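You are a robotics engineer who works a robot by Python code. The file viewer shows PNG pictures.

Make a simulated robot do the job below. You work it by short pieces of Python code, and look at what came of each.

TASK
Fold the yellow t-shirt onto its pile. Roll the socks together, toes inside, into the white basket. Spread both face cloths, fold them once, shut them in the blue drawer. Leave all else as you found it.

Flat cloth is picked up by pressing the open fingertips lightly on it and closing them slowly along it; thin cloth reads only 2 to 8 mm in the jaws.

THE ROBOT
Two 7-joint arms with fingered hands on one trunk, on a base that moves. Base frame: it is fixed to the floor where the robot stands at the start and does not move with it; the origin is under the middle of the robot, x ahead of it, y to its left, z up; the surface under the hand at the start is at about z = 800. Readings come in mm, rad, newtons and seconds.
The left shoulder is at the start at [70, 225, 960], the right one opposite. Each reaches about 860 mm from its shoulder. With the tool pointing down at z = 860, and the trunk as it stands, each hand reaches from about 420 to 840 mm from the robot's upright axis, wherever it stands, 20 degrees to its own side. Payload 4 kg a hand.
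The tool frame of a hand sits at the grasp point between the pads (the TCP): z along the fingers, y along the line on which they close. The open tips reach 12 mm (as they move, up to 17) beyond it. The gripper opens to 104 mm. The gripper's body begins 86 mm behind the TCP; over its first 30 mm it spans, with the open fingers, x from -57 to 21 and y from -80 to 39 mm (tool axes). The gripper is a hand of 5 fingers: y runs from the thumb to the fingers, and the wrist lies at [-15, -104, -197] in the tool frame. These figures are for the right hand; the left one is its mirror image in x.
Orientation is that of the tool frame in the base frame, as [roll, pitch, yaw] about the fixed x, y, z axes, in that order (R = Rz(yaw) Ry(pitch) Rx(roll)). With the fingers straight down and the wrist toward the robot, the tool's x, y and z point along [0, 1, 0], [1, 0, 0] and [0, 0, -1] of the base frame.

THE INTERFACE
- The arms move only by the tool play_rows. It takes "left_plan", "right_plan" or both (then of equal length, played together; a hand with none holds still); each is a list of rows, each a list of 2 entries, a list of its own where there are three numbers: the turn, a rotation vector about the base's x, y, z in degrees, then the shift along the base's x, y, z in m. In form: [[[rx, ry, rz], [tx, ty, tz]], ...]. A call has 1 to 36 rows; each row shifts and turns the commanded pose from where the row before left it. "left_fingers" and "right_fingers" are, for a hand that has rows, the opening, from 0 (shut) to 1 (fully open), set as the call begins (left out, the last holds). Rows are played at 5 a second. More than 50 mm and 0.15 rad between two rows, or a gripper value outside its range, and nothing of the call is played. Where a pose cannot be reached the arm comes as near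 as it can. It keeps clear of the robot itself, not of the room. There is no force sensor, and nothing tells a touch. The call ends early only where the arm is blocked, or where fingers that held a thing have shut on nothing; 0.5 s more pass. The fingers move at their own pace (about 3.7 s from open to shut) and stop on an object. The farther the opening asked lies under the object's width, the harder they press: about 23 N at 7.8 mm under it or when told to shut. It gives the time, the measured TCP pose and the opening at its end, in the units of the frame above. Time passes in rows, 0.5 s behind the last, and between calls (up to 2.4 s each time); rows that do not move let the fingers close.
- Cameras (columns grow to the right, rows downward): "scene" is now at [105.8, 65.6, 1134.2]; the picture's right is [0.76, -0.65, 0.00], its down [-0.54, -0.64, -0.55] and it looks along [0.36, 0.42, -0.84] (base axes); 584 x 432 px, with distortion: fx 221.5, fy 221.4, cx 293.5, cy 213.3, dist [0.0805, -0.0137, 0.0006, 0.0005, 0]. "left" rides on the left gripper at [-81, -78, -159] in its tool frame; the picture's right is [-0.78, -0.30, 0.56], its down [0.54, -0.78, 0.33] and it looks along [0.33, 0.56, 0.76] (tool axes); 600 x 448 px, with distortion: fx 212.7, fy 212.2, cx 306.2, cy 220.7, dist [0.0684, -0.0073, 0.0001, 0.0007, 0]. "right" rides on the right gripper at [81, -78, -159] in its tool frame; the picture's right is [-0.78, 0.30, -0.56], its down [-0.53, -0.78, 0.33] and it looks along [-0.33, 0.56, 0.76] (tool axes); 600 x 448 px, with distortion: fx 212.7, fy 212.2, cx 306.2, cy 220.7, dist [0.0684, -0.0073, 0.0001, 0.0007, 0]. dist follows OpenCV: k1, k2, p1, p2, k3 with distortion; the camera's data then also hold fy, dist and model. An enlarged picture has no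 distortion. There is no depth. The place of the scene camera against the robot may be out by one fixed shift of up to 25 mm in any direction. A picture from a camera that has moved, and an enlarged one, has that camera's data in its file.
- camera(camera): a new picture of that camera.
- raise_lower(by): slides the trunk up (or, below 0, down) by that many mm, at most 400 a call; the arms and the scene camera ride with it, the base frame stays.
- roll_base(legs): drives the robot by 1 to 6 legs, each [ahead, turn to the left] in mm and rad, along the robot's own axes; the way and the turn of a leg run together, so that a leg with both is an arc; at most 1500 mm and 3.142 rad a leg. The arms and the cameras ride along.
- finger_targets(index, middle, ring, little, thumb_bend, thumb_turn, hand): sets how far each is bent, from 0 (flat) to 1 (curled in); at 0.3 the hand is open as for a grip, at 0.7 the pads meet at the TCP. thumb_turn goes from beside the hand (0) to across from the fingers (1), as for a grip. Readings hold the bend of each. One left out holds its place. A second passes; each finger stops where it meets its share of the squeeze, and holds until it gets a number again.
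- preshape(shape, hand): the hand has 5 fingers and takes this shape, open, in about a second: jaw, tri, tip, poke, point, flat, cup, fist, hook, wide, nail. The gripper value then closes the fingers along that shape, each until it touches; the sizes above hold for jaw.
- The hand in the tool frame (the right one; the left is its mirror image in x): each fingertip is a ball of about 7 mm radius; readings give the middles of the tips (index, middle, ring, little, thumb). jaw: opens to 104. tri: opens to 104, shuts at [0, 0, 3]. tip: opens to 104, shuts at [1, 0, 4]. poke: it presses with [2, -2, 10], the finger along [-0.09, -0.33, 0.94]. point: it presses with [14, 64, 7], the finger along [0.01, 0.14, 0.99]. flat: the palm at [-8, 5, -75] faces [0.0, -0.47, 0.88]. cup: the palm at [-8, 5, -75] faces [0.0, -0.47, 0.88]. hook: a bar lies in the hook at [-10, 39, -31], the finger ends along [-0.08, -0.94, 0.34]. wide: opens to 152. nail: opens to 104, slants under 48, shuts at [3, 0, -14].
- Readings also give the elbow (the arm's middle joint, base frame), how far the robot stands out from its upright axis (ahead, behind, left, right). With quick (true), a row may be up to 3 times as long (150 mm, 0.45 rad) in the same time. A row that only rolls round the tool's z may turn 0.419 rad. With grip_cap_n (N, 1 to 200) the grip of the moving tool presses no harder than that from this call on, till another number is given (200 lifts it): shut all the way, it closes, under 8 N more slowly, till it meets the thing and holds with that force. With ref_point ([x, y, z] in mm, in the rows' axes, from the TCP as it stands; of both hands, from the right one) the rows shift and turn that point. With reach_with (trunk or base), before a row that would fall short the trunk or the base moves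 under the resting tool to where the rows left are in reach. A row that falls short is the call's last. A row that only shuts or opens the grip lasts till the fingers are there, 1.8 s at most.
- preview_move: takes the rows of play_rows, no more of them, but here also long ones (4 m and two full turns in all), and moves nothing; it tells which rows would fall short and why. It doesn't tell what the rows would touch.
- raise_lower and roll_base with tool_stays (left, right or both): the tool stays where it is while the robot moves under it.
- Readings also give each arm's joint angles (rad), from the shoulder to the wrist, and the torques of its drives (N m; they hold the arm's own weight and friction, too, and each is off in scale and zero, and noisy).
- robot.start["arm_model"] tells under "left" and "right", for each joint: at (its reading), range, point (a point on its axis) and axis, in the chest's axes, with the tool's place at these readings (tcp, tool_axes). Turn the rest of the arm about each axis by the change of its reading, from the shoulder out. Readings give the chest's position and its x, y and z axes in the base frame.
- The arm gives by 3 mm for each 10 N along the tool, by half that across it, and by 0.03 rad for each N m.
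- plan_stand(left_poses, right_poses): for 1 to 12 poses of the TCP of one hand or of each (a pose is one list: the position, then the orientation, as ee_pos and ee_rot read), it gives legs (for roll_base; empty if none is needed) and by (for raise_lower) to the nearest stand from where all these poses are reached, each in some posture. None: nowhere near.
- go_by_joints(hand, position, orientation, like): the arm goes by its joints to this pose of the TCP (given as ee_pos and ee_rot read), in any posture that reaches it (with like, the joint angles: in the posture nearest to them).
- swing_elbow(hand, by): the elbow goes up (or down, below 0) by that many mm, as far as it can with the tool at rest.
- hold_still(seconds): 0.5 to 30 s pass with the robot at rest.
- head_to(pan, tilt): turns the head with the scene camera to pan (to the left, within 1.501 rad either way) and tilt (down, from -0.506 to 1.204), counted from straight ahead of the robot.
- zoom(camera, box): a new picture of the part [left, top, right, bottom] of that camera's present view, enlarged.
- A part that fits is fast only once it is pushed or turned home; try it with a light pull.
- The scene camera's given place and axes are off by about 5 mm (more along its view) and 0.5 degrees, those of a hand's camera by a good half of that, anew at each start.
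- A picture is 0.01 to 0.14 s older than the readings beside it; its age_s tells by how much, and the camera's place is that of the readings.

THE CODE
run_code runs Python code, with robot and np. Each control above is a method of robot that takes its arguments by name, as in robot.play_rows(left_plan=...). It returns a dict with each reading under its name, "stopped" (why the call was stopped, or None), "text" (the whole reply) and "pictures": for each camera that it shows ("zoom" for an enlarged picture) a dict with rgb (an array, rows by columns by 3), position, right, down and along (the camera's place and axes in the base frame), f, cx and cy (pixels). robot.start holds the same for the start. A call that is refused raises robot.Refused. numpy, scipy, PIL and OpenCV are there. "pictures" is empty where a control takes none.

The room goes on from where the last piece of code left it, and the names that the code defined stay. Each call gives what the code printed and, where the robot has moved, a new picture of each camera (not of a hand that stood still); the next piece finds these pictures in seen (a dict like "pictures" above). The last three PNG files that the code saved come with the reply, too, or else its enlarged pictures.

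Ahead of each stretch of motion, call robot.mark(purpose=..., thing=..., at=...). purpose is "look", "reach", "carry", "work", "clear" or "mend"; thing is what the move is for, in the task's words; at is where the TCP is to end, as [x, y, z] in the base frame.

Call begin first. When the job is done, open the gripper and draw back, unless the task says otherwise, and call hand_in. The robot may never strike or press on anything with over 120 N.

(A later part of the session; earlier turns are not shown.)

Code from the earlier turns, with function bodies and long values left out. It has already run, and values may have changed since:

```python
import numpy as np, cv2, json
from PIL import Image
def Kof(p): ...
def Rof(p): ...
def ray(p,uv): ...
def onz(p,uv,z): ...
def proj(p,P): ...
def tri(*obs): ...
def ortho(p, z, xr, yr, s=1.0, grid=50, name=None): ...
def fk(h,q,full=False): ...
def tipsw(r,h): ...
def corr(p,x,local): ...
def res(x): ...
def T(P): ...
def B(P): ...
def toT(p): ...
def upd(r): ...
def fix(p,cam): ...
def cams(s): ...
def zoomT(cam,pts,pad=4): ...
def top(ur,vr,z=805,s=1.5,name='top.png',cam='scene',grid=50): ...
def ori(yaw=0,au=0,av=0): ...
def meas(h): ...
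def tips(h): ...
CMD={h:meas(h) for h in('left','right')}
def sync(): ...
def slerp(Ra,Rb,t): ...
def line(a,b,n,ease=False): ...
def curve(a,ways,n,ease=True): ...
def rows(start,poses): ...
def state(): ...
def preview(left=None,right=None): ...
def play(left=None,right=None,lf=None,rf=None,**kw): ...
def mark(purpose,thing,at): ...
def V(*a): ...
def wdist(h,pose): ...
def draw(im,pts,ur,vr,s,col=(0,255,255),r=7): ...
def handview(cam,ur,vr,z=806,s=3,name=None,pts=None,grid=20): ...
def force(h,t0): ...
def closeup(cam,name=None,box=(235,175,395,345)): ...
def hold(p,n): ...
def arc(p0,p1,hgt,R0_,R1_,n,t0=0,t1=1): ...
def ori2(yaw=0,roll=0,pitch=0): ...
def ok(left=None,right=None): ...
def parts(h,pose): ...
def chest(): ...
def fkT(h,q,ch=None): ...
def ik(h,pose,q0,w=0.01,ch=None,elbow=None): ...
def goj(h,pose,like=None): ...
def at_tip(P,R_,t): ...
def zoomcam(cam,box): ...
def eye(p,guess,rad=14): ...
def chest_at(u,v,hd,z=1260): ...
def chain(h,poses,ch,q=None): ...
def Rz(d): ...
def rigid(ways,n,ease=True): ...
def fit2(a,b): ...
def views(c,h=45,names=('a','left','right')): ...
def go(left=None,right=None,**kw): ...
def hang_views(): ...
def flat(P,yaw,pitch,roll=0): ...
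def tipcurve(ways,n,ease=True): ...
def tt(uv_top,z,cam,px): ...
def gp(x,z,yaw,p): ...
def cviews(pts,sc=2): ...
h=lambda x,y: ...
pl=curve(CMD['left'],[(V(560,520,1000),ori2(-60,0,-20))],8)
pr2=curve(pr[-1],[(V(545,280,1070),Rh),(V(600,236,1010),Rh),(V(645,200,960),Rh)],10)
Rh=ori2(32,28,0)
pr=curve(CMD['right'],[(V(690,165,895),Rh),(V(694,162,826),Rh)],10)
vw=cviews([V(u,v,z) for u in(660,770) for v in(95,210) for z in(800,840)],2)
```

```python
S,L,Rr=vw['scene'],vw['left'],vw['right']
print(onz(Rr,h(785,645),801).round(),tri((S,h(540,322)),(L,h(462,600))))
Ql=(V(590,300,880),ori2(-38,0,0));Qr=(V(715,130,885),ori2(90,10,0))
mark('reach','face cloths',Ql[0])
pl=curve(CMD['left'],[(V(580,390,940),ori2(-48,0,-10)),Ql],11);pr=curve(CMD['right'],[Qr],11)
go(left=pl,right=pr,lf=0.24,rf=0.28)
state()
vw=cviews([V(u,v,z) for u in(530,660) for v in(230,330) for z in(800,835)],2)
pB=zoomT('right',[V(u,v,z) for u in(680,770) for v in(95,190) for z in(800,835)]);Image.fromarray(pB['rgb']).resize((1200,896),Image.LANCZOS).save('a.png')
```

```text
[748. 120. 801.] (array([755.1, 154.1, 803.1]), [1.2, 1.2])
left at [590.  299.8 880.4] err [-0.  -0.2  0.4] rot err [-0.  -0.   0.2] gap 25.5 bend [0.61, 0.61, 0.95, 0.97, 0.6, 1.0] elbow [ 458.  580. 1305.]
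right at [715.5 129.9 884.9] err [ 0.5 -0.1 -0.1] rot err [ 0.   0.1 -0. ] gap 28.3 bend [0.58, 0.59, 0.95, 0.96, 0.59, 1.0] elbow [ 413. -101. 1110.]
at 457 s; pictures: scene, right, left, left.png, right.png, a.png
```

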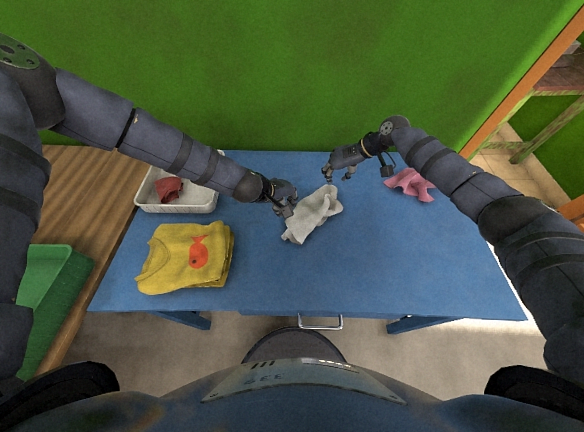

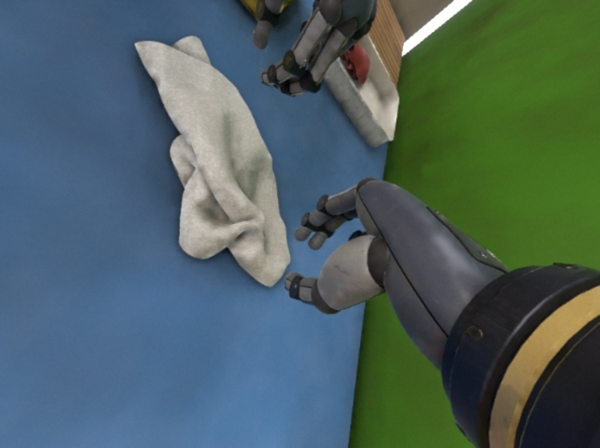

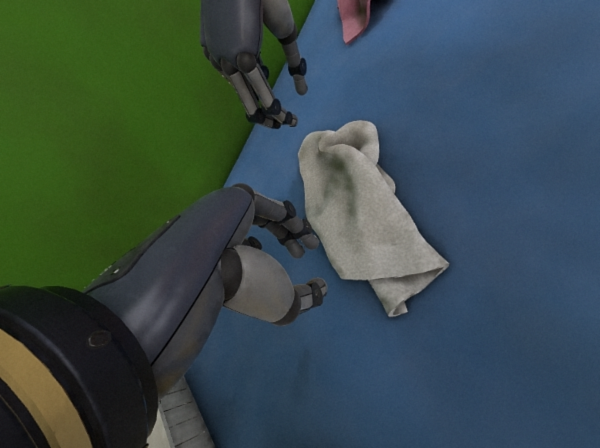

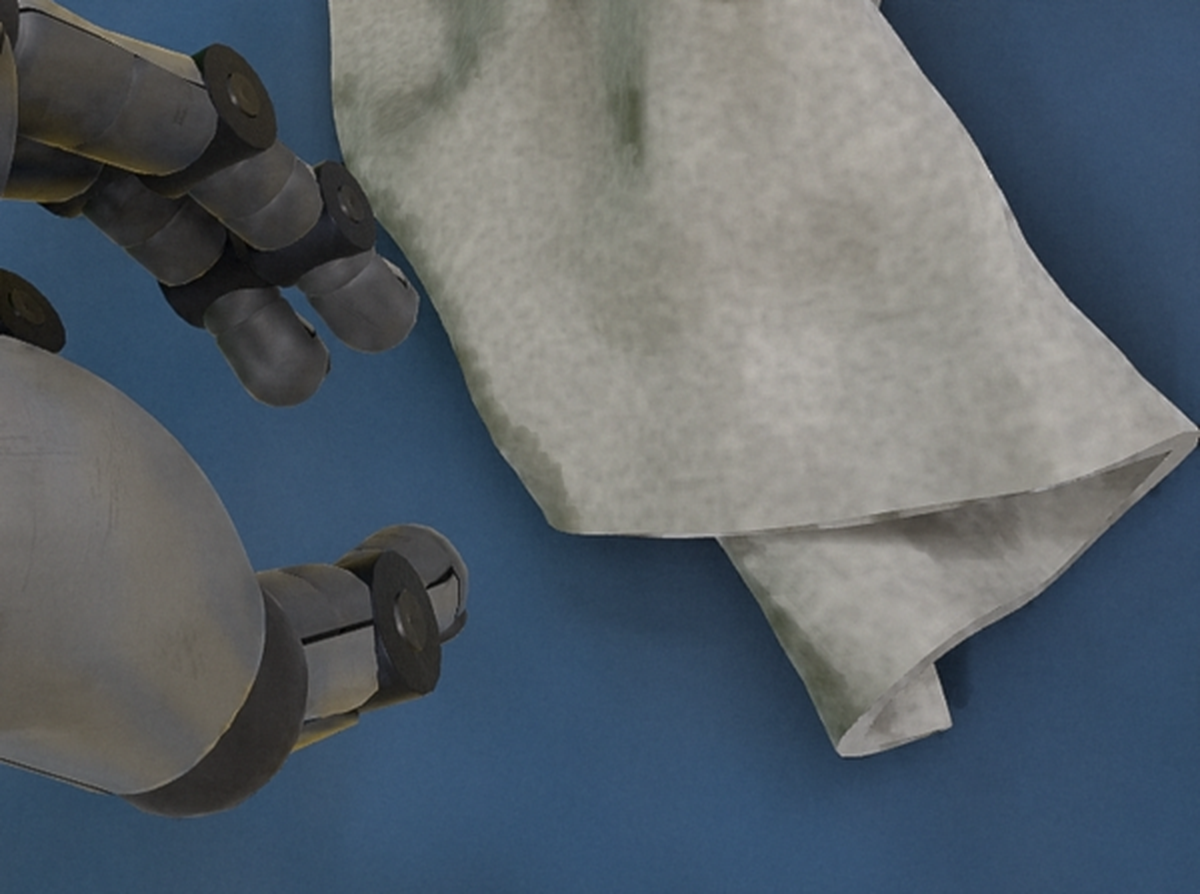

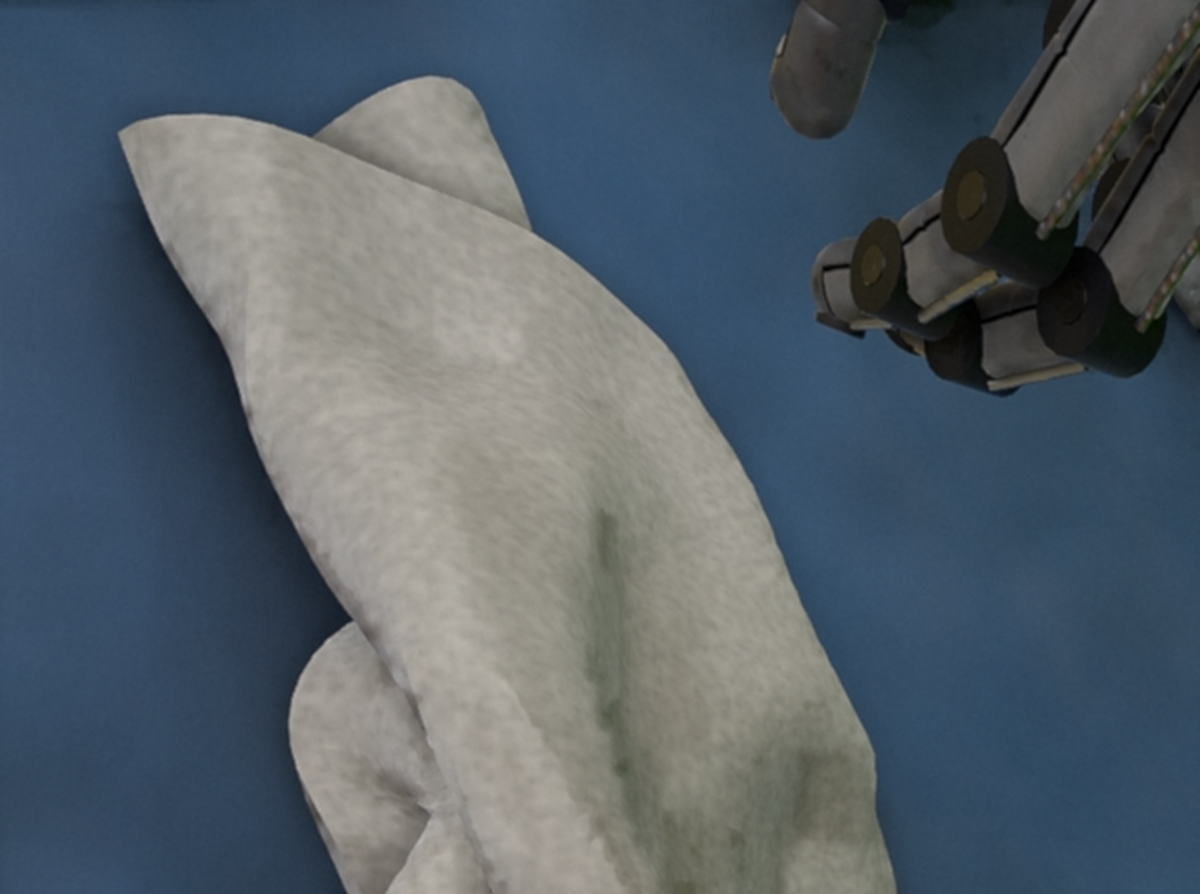

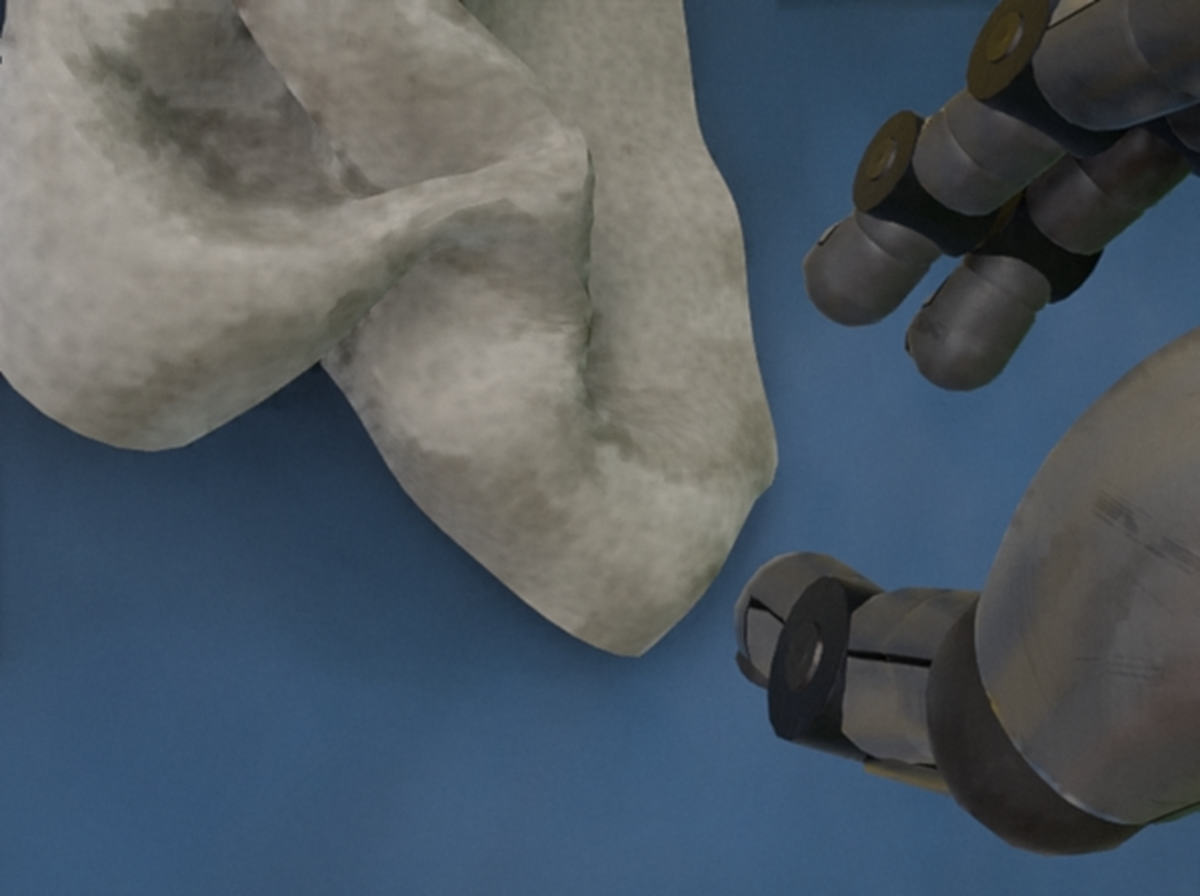

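```python
def dv(a): return V(np.cos(np.radians(a)),np.sin(np.radians(a)),0)
Rl=ori(-36);Rr_=ori2(104,8,0)
Pl=V(590,293,812)+dv(-36)*19.5;Pr=V(741,126,812.3)+dv(104)*21
mark('reach','face cloths',Pl)
pl=curve(CMD['left'],[(Pl+V(0,2,25),Rl),(Pl,Rl)],7);pr=curve(CMD['right'],[(Pr+V(-2,-2,30),Rr_),(Pr,Rr_)],7)
go(left=pl,right=pr)
state();print(tips('left')[[0,1,4]].round(),tips('right')[[0,1,4]].round())
mark('work','face cloths',Pl)
Pl2=Pl+dv(-36)*3;Pr2=Pr+dv(104)*3
go(left=line((Pl,Rl),(Pl2,Rl),6)+hold((Pl2,Rl),1),right=line((Pr,Rr_),(Pr2,Rr_),6)+hold((Pr2,Rr_),1),lf=0,rf=0)
state()
pl,pr=rigid([(((Pl2+Pr2)/2+V(0,10,60)),-5)],5)
go(left=pl,right=pr)
state()
vw=cviews([V(u,v,z) for u in(500,770) for v in(100,330) for z in(800,880)],1)
```

```text
['right hand would fall short: row 6, 7 (row 6: joint 4 at its end (1 is at the shoulder); short by 3.0 mm and 0.0 rad; the last pose is in reach with the trunk moved by -5']
Traceback (most recent call last):
  File "code155", line 6, in <module>
    go(left=pl,right=pr)
    ~~^^^^^^^^^^^^^^^^^^
  File "code87", line 4, in go
    if o!=['every row is in reach']: print(o);raise RuntimeError('not in reach')
                                              ^^^^^^^^^^^^^^^^^^^^^^^^^^^^^^^^^^
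RuntimeError: not in reach
at 457 s; pictures: scene
```

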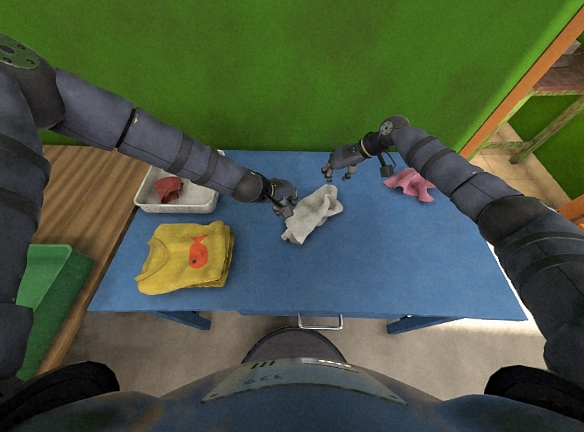

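```python
mark('reach','face cloths',Pl)
go(left=line(CMD['left'],(Pl+V(0,0,73),Rl),3),right=line(CMD['right'],(Pr+V(0,0,73),Rr_),3))
upd(robot.raise_lower(by=-55));sync();state()
go(left=line(CMD['left'],(Pl,Rl),3,True),right=line(CMD['right'],(Pr,Rr_),3,True))
state();print(tips('left')[[0,1,4]].round(),tips('right')[[0,1,4]].round())
mark('work','face cloths',Pl)
Pl2=Pl+dv(-36)*3;Pr2=Pr+dv(104)*3
go(left=line((Pl,Rl),(Pl2,Rl),6)+hold((Pl2,Rl),1),right=line((Pr,Rr_),(Pr2,Rr_),6)+hold((Pr2,Rr_),1),lf=0,rf=0)
state()
pl,pr=rigid([(((Pl2+Pr2)/2+V(0,10,60)),-5)],5)
go(left=pl,right=pr)
state()
vw=cviews([V(u,v,z) for u in(500,770) for v in(100,330) for z in(800,880)],1)
```

```text
left at [605.3 280.5 831.4] err [0. 0. 0.] rot err [0. 0. 0.] gap 25.5 bend [0.61, 0.61, 0.95, 0.97, 0.6, 1.0] elbow [ 461.  570. 1241.]
right at [736.3 145.7 831.2] err [0. 0. 0.] rot err [0. 0. 0.] gap 28.3 bend [0.58, 0.59, 0.95, 0.96, 0.59, 1.0] elbow [ 450.  -29. 1081.]
left at [606.1 280.2 817.9] err [ 0.3 -1.4  5.9] rot err [-0.4 -0.4  0.1] gap 25.2 bend [0.62, 0.61, 0.95, 0.97, 0.6, 1.0] elbow [ 460.  582. 1213.]
right at [735.3 147.5 815.6] err [-0.6  1.1  3.3] rot err [ 0.4 -0.2  0. ] gap 28.5 bend [0.59, 0.59, 0.95, 0.96, 0.59, 1.0] elbow [ 452.  -18. 1077.]
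[[615. 262. 813.]
 [626. 276. 814.]
 [590. 292. 815.]] [[722. 166. 810.]
 [739. 171. 814.]
 [742. 126. 812.]]
left at [608.7 279.7 816.5] err [ 0.5 -0.1  4.5] rot err [-0.4 -0.3  0.2] gap 0.0 bend [0.68, 0.75, 1.0, 1.0, 0.72, 1.0] elbow [ 456.  593. 1195.]
right at [734.9 149.  815.5] err [-0.3 -0.3  3.2] rot err [-0.2 -0.1 -0.1] gap 0.0 bend [0.7, 0.7, 1.0, 1.0, 0.69, 1.0] elbow [ 452.  -18. 1077.]
left at [614.5 295.7 872. ] err [0.4 0.6 0. ] rot err [-0.1 -0.2 -0. ] gap 0.0 bend [0.65, 0.75, 1.0, 1.0, 0.72, 1.0] elbow [ 446.  615. 1241.]
right at [728.7 154.  871.3] err [-0.6  0.  -1. ] rot err [ 0.1 -0.1  0.2] gap 0.0 bend [0.7, 0.7, 1.0, 1.0, 0.69, 1.0] elbow [ 443.  -63. 1083.]
at 465 s; pictures: scene, right, left, a.png, left.png, right.png
```

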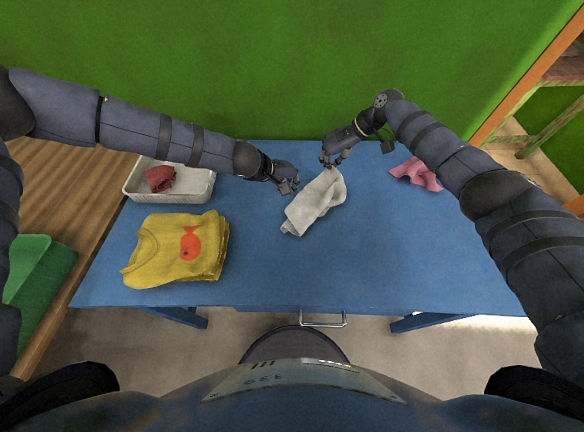

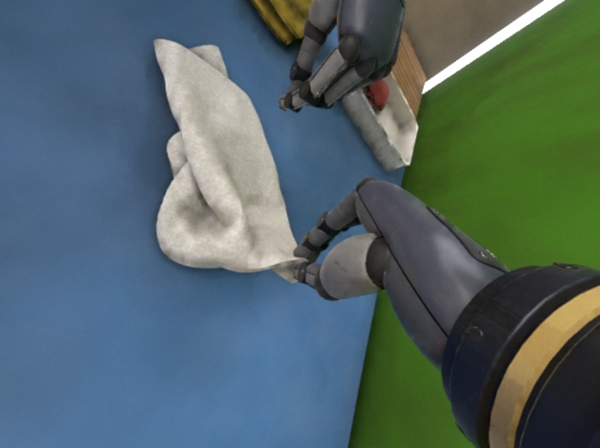

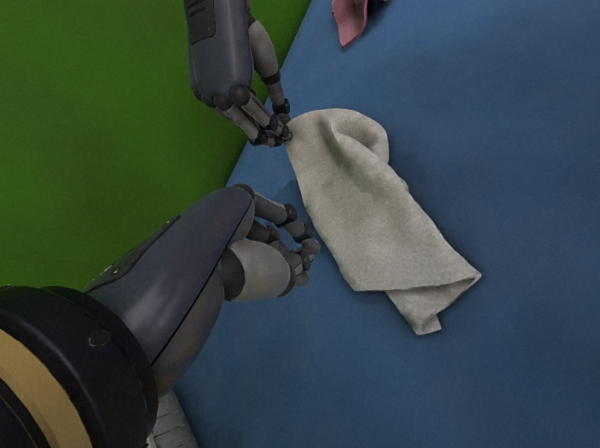

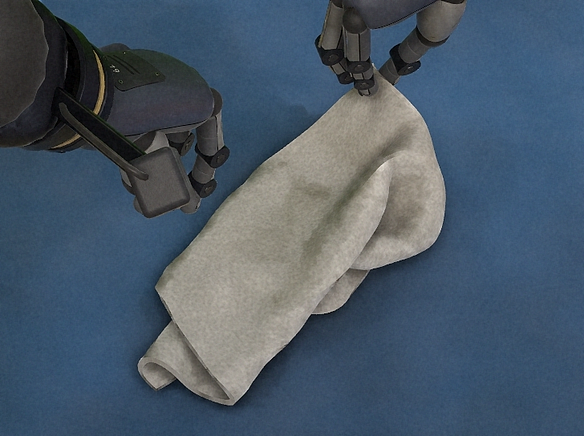

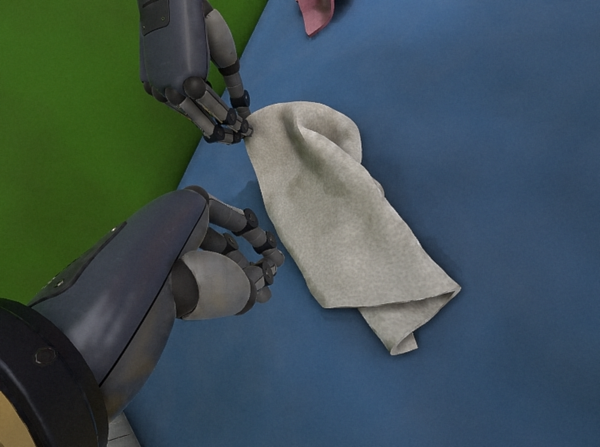

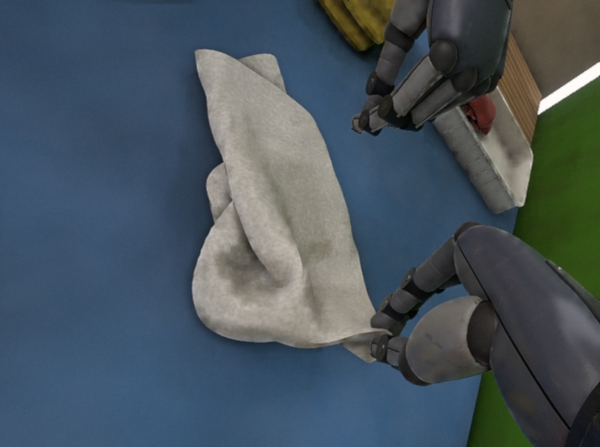

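```python
vw=cviews([V(u,v,z) for u in(540,650) for v in(240,320) for z in(800,830)],2)
im=ortho(vw['left'],805,(520,680),(200,340),6,grid=20);Image.fromarray(im).save('right.png')
```

```text
at 465 s; pictures: a.png, left.png, right.png
```

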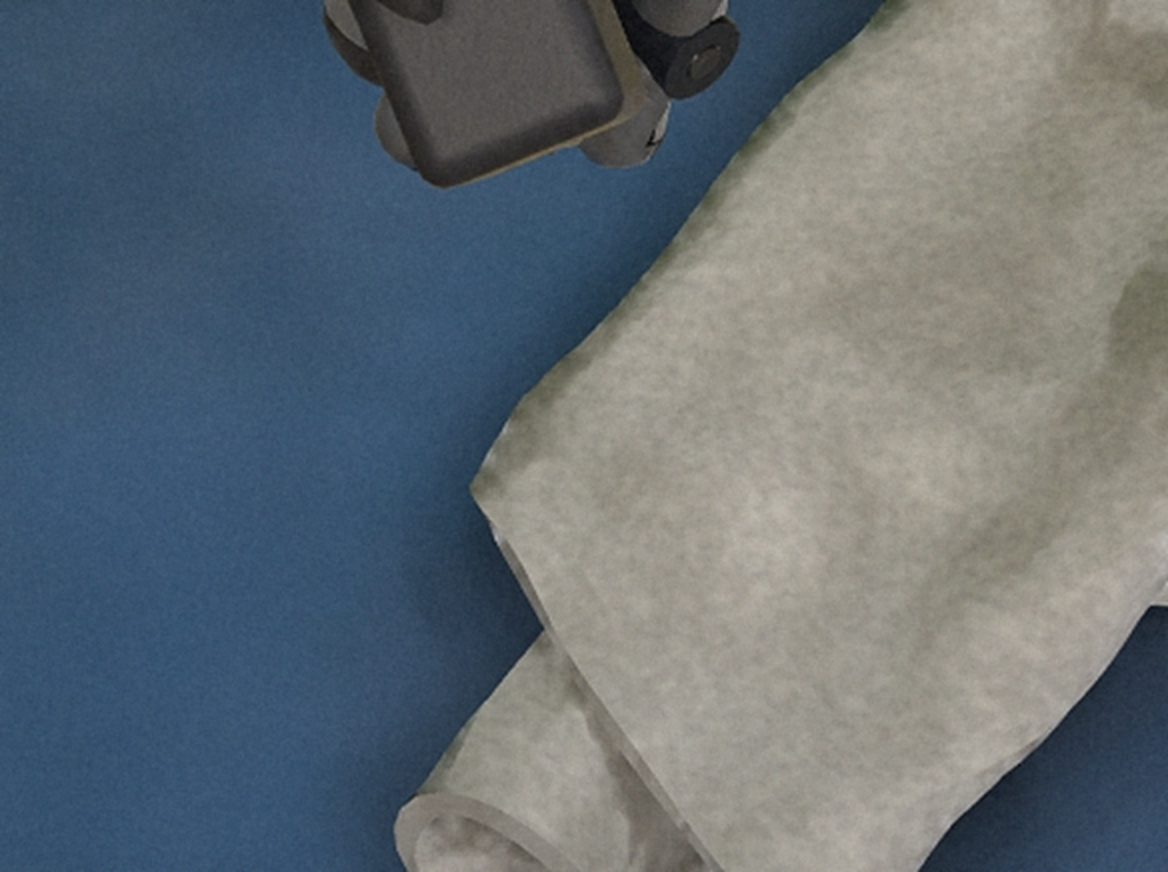

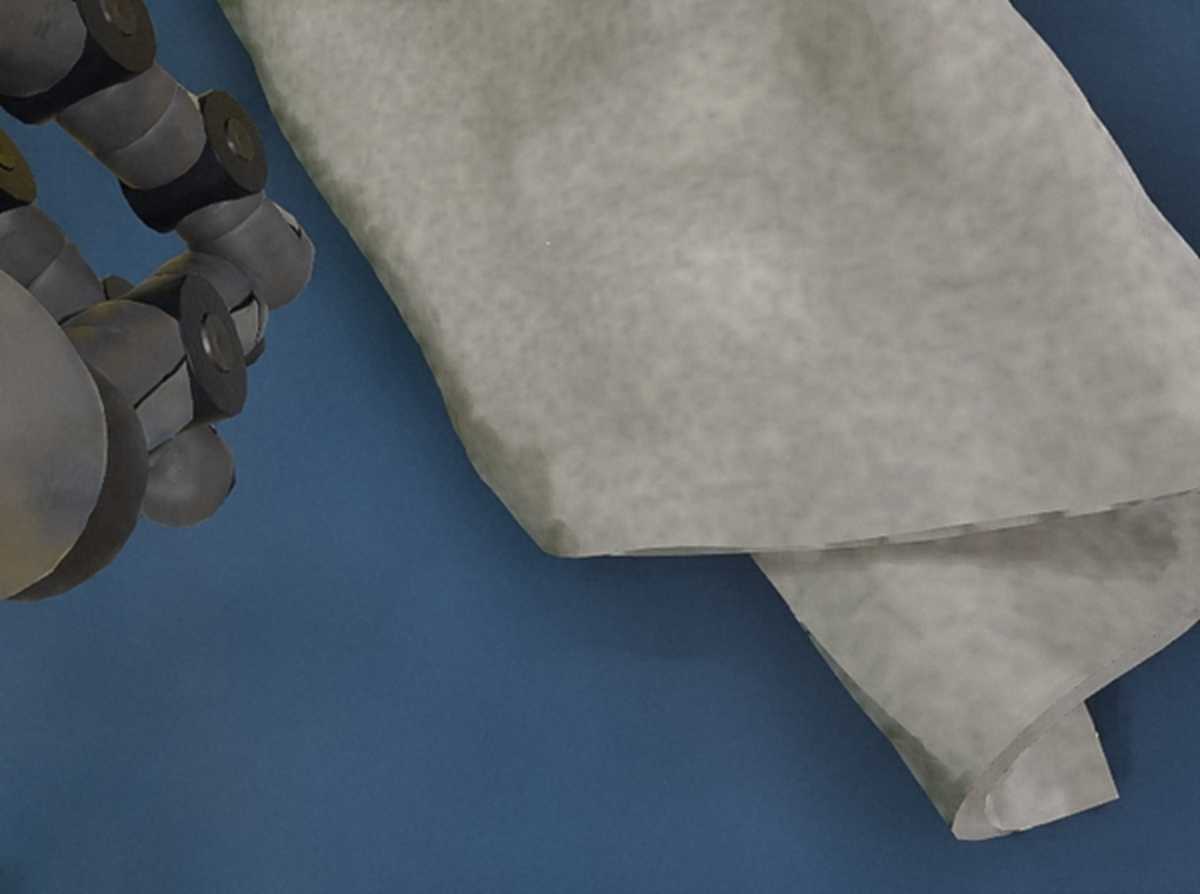

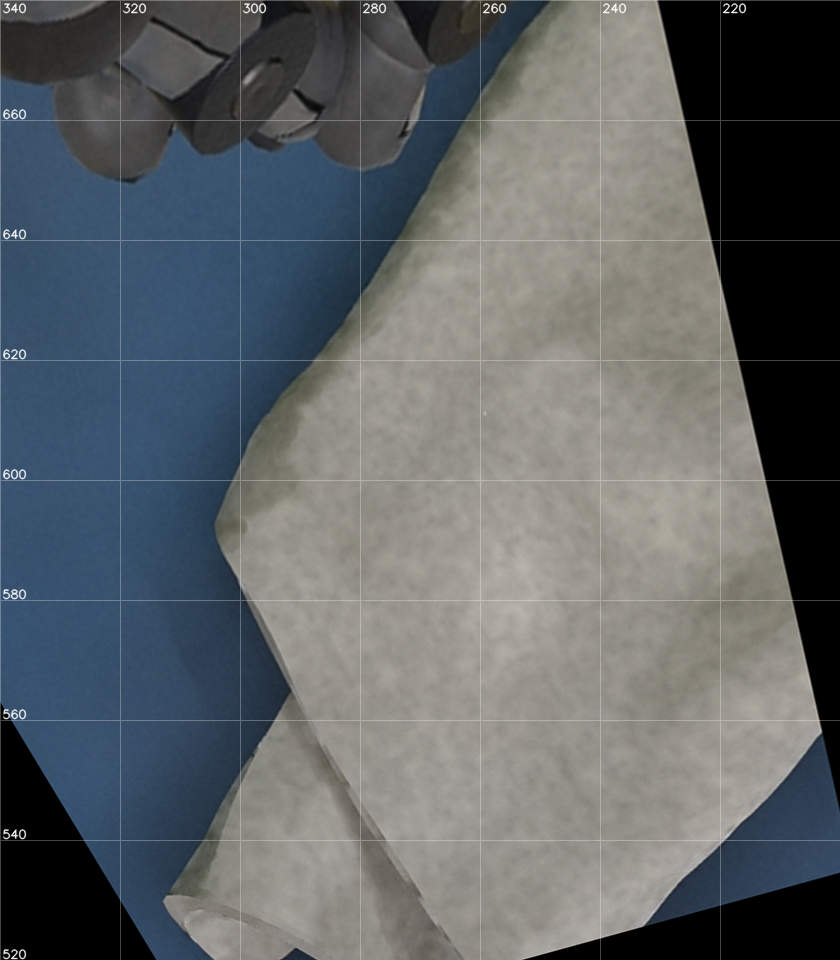

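```python
Q=(V(610,170,1170),ori2(90,0,-10))
mark('mend','face cloths',Q[0])
pr=curve(CMD['right'],[(V(670,170,1030),ori2(95,4,-5)),Q],13)
pl=curve(CMD['left'],[(V(570,400,940),ori2(-60,0,-30))],13)
go(left=pl,right=pr,lf=0.55)
state()
vw=cviews([V(u,v,z) for u in(510,710) for v in(70,270) for z in(800,1180)],2)
```

```text
left at [570.4 400.5 939.1] err [ 0.4  0.5 -0.9] rot err [ 0.3 -0.2  0. ] gap 56.7 bend [0.48, 0.48, 0.95, 0.96, 0.48, 1.0] elbow [ 307.  771. 1212.]
right at [ 609.   169.6 1169.2] err [-1.  -0.4 -0.8] rot err [-0.2  0.2  0.1] gap 0.0 bend [0.7, 0.7, 1.0, 1.0, 0.69, 1.0] elbow [ 431. -141. 1176.]
at 470 s; pictures: scene, right, left, a.png, left.png, right.png
```

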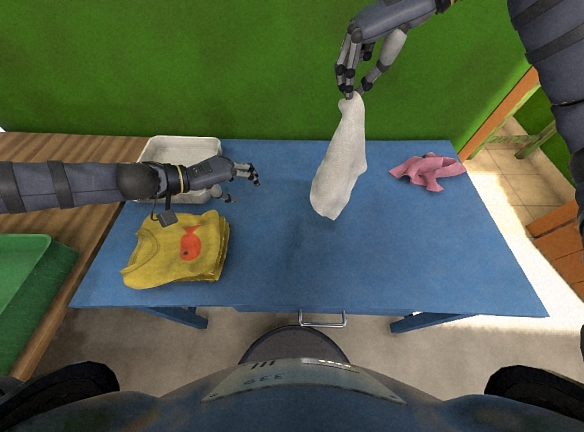

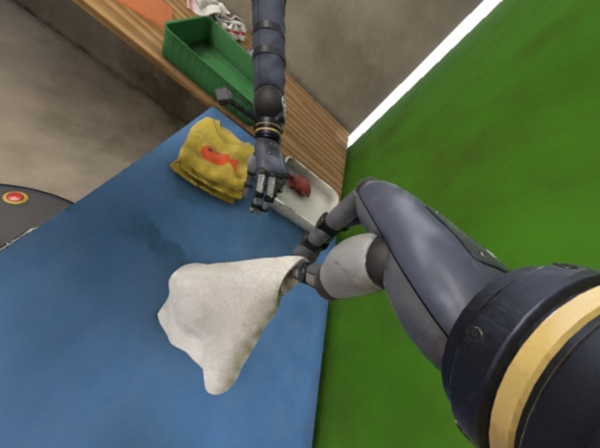

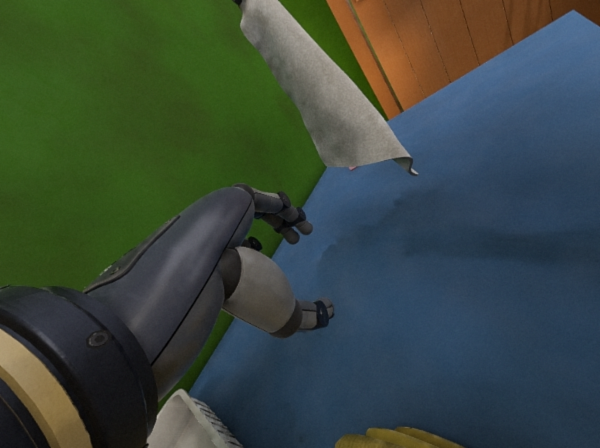

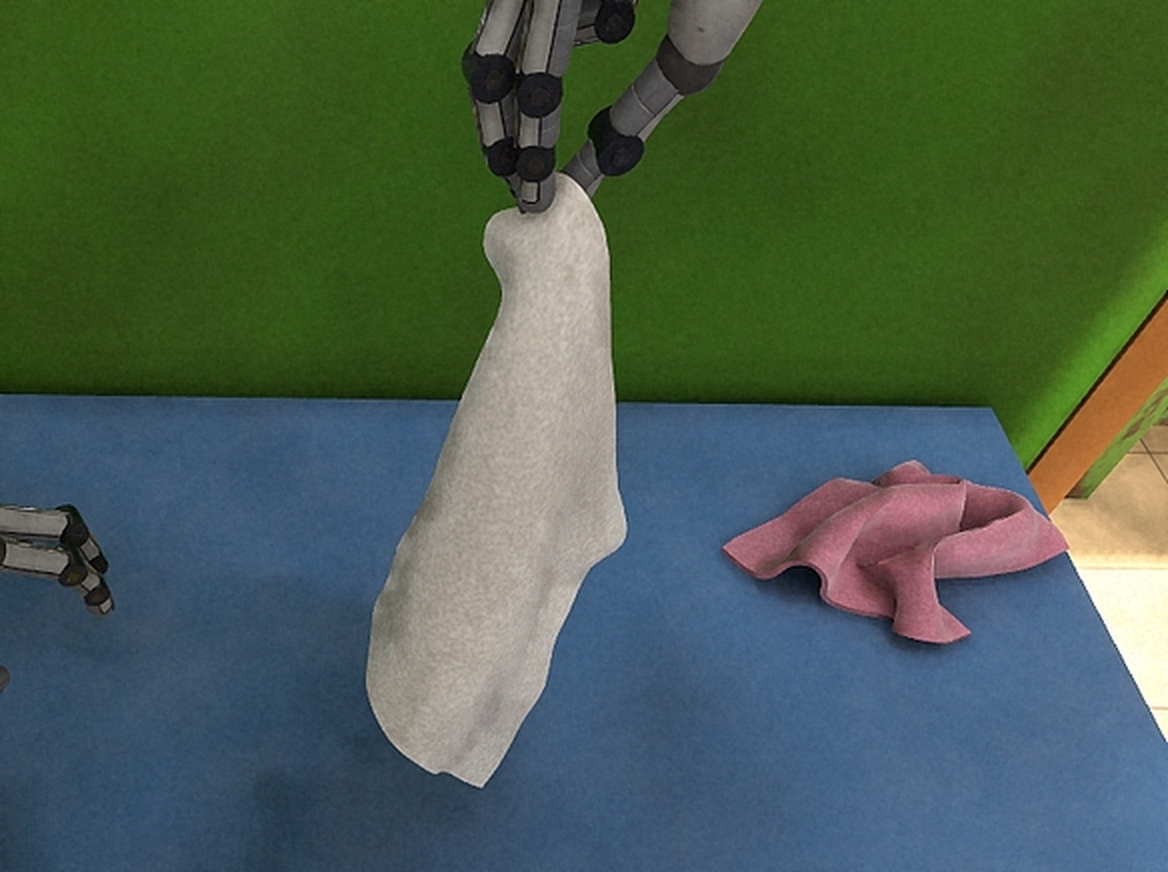

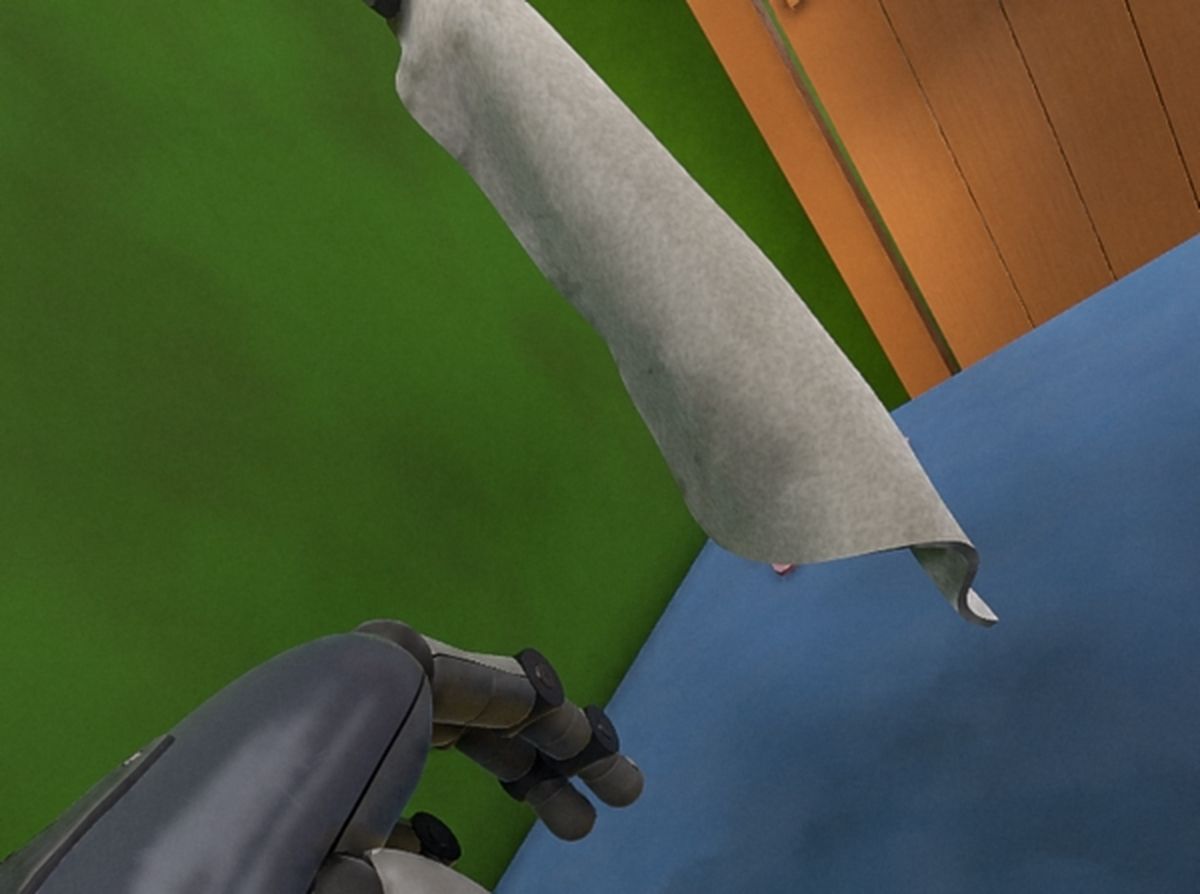

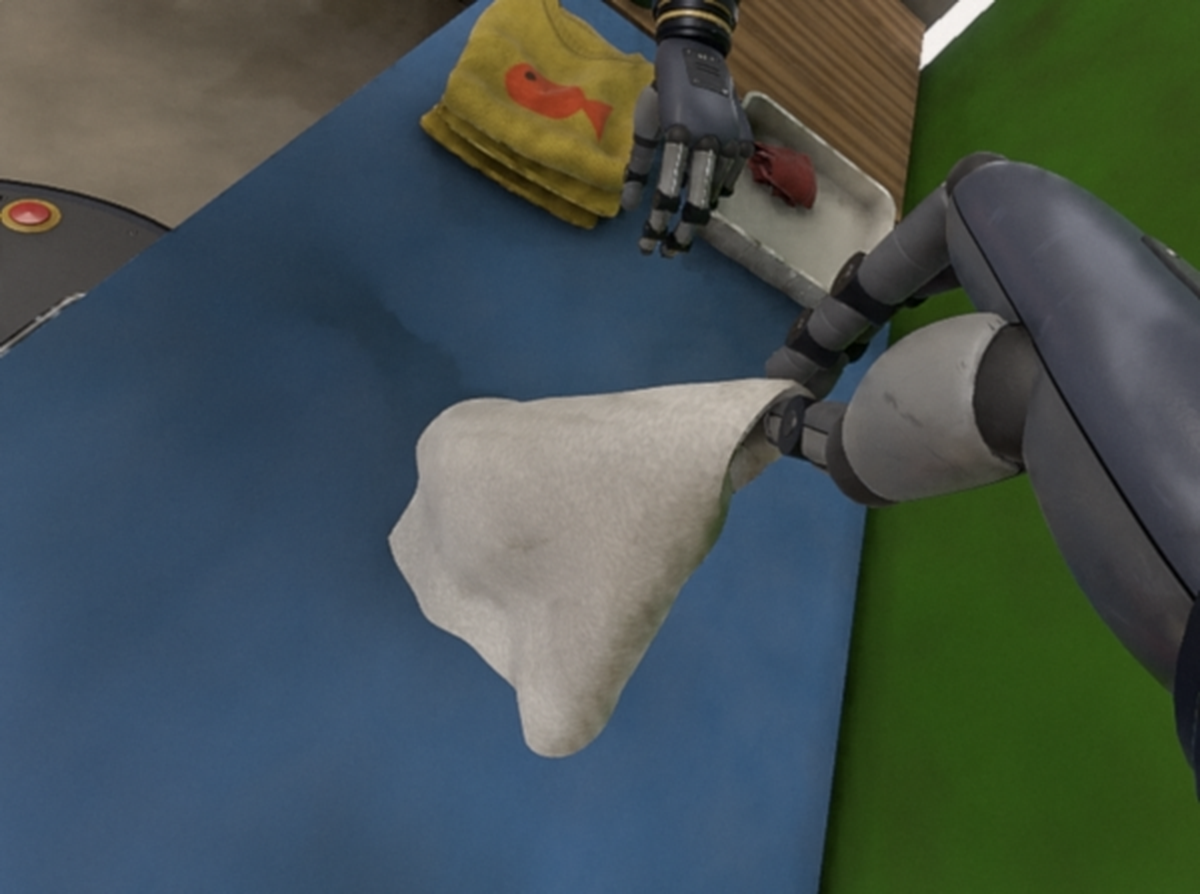

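```python
S,L,Rr=vw['scene'],vw['left'],vw['right']
print('A',tri((S,h(483,786)),(L,h(995,622)),(Rr,h(390,540))))
print('kink',tri((S,h(438,772)),(L,h(970,548)),(Rr,h(418,485))))
print('D side',tri((S,h(622,538)),(Rr,h(555,755))))
print('D hem',tri((S,h(590,568)),(Rr,h(517,690))))
print('D hem2',tri((S,h(545,690)),(Rr,h(430,620))))
print('C side',tri((S,h(374,610)),(L,h(700,525))),tri((S,h(368,690)),(L,h(790,562)),(Rr,h(455,405))))
print('C?',tri((S,h(398,548)),(L,h(685,495))))
print('ear',tri((S,h(487,235)),(L,h(398,90))))
```

```text
A (array([547.9, 151. , 826.9]), [10.9, 10.5, 7.6])
kink (array([535.4, 177.5, 875.1]), [10.9, 8.4, 3.1])
D side (array([654.9,  72.7, 934.7]), [6.4, 6.4])
D hem (array([625.8,  93.8, 937.5]), [3.4, 3.4])
D hem2 (array([579.3, 114.4, 882.8]), [4.5, 4.5])
C side (array([596.3, 221.9, 951.9]), [15.2, 15.2]) (array([551.2, 223. , 926.2]), [7.5, 31.3, 24.1])
C? (array([615.2, 205.9, 966.5]), [4.6, 4.6])
ear (array([ 626. ,  185.6, 1140.1]), [3.6, 3.6])
at 470 s; pictures: none, as the robot has not moved
```

```python
Rh=ori2(112,30,0)
mark('work','face cloths',V(520,190,915))
pl=curve(CMD['left'],[(V(520,580,1000),ori2(-65,0,-25))],12)
pr=curve(CMD['right'],[(V(712,382,1176),Rh)],12)
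pr2=curve(pr[-1],[(V(685,355,1140),Rh),(V(605,275,1030),Rh),(V(520,190,915),Rh)],16)
print(ok(pl,pr),ok(right=pr+pr2))
go(left=pl,right=pr,lf=0.3)
go(right=pr2)
state()
vw=cviews([V(u,v,z) for u in(430,720) for v in(80,390) for z in(800,900)],1)
```

```text
['every row is in reach'] ['every row is in reach']
left at [520.1 580.8 999.1] err [ 0.1  0.8 -0.9] rot err [-0.1 -0.1 -0. ] gap 29.7 bend [0.58, 0.58, 0.95, 0.96, 0.59, 1.0] elbow [ 163.  814. 1202.]
right at [518.9 190.1 914. ] err [-1.1  0.1 -1. ] rot err [-0.1  0.1 -0.2] gap 0.0 bend [0.7, 0.7, 1.0, 1.0, 0.69, 1.0] elbow [ 329. -209. 1067.]
at 476 s; pictures: scene, right, left, a.png, left.png, right.png
```

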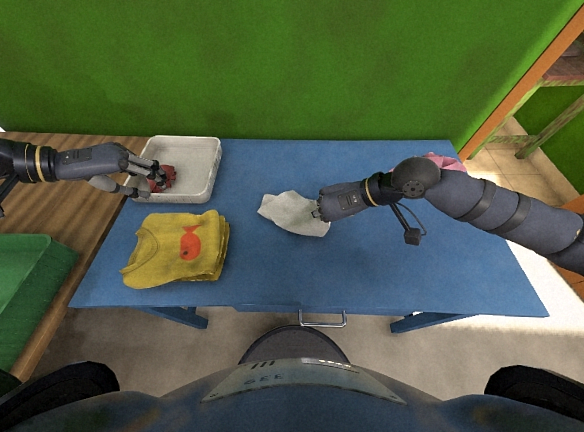

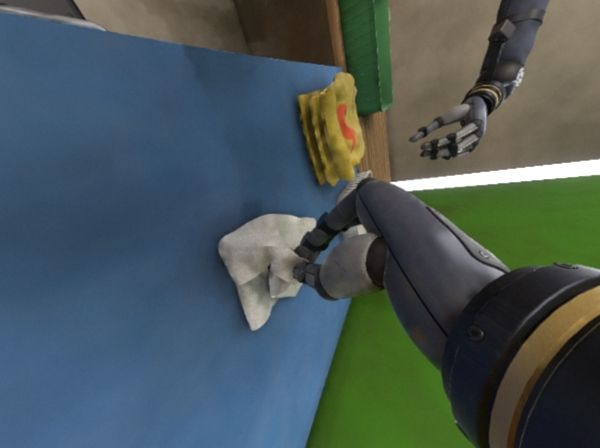

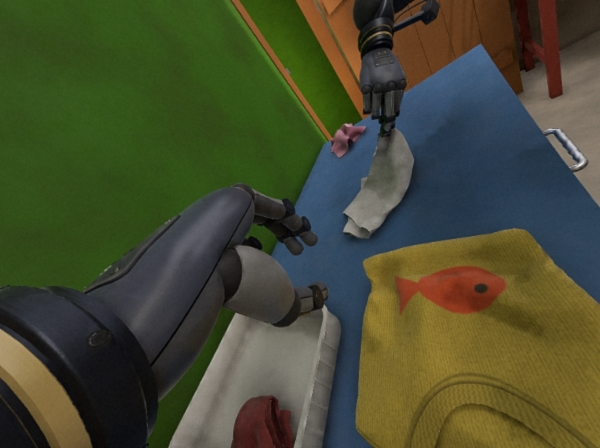

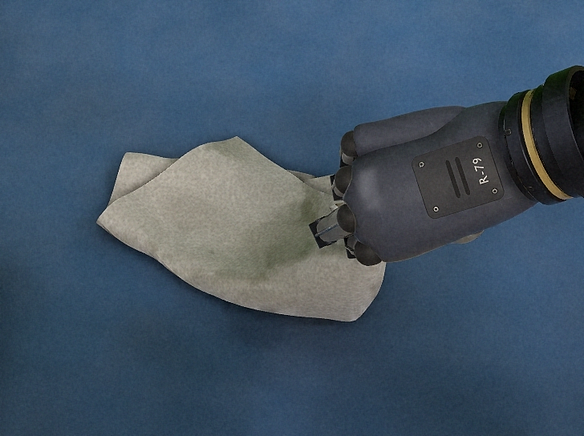

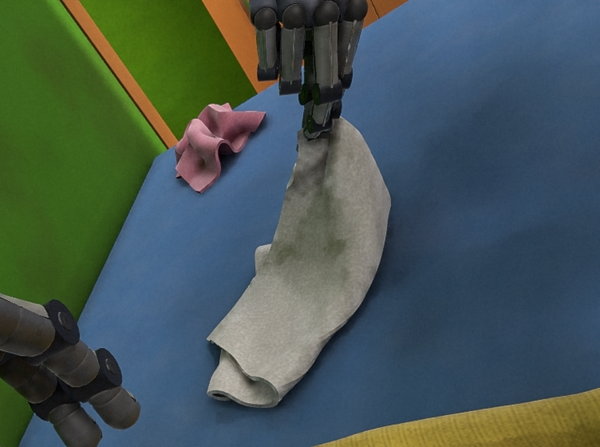

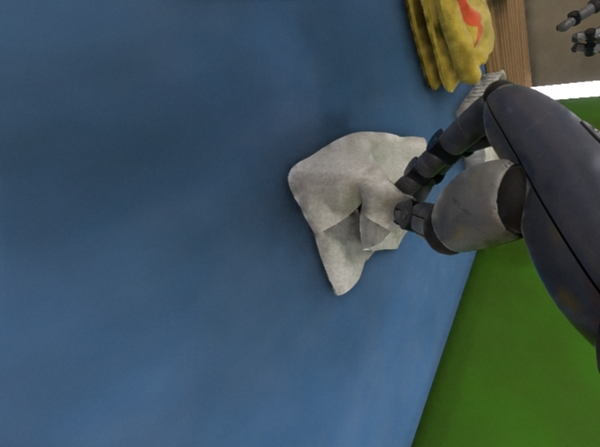

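```python
vw=cviews([V(u,v,z) for u in(560,720) for v in(200,380) for z in(800,850)],2)
top((460,760),(100,420),z=805,s=3.4,name='right.png',grid=20)
```

```text
at 476 s; pictures: a.png, left.png, right.png
```

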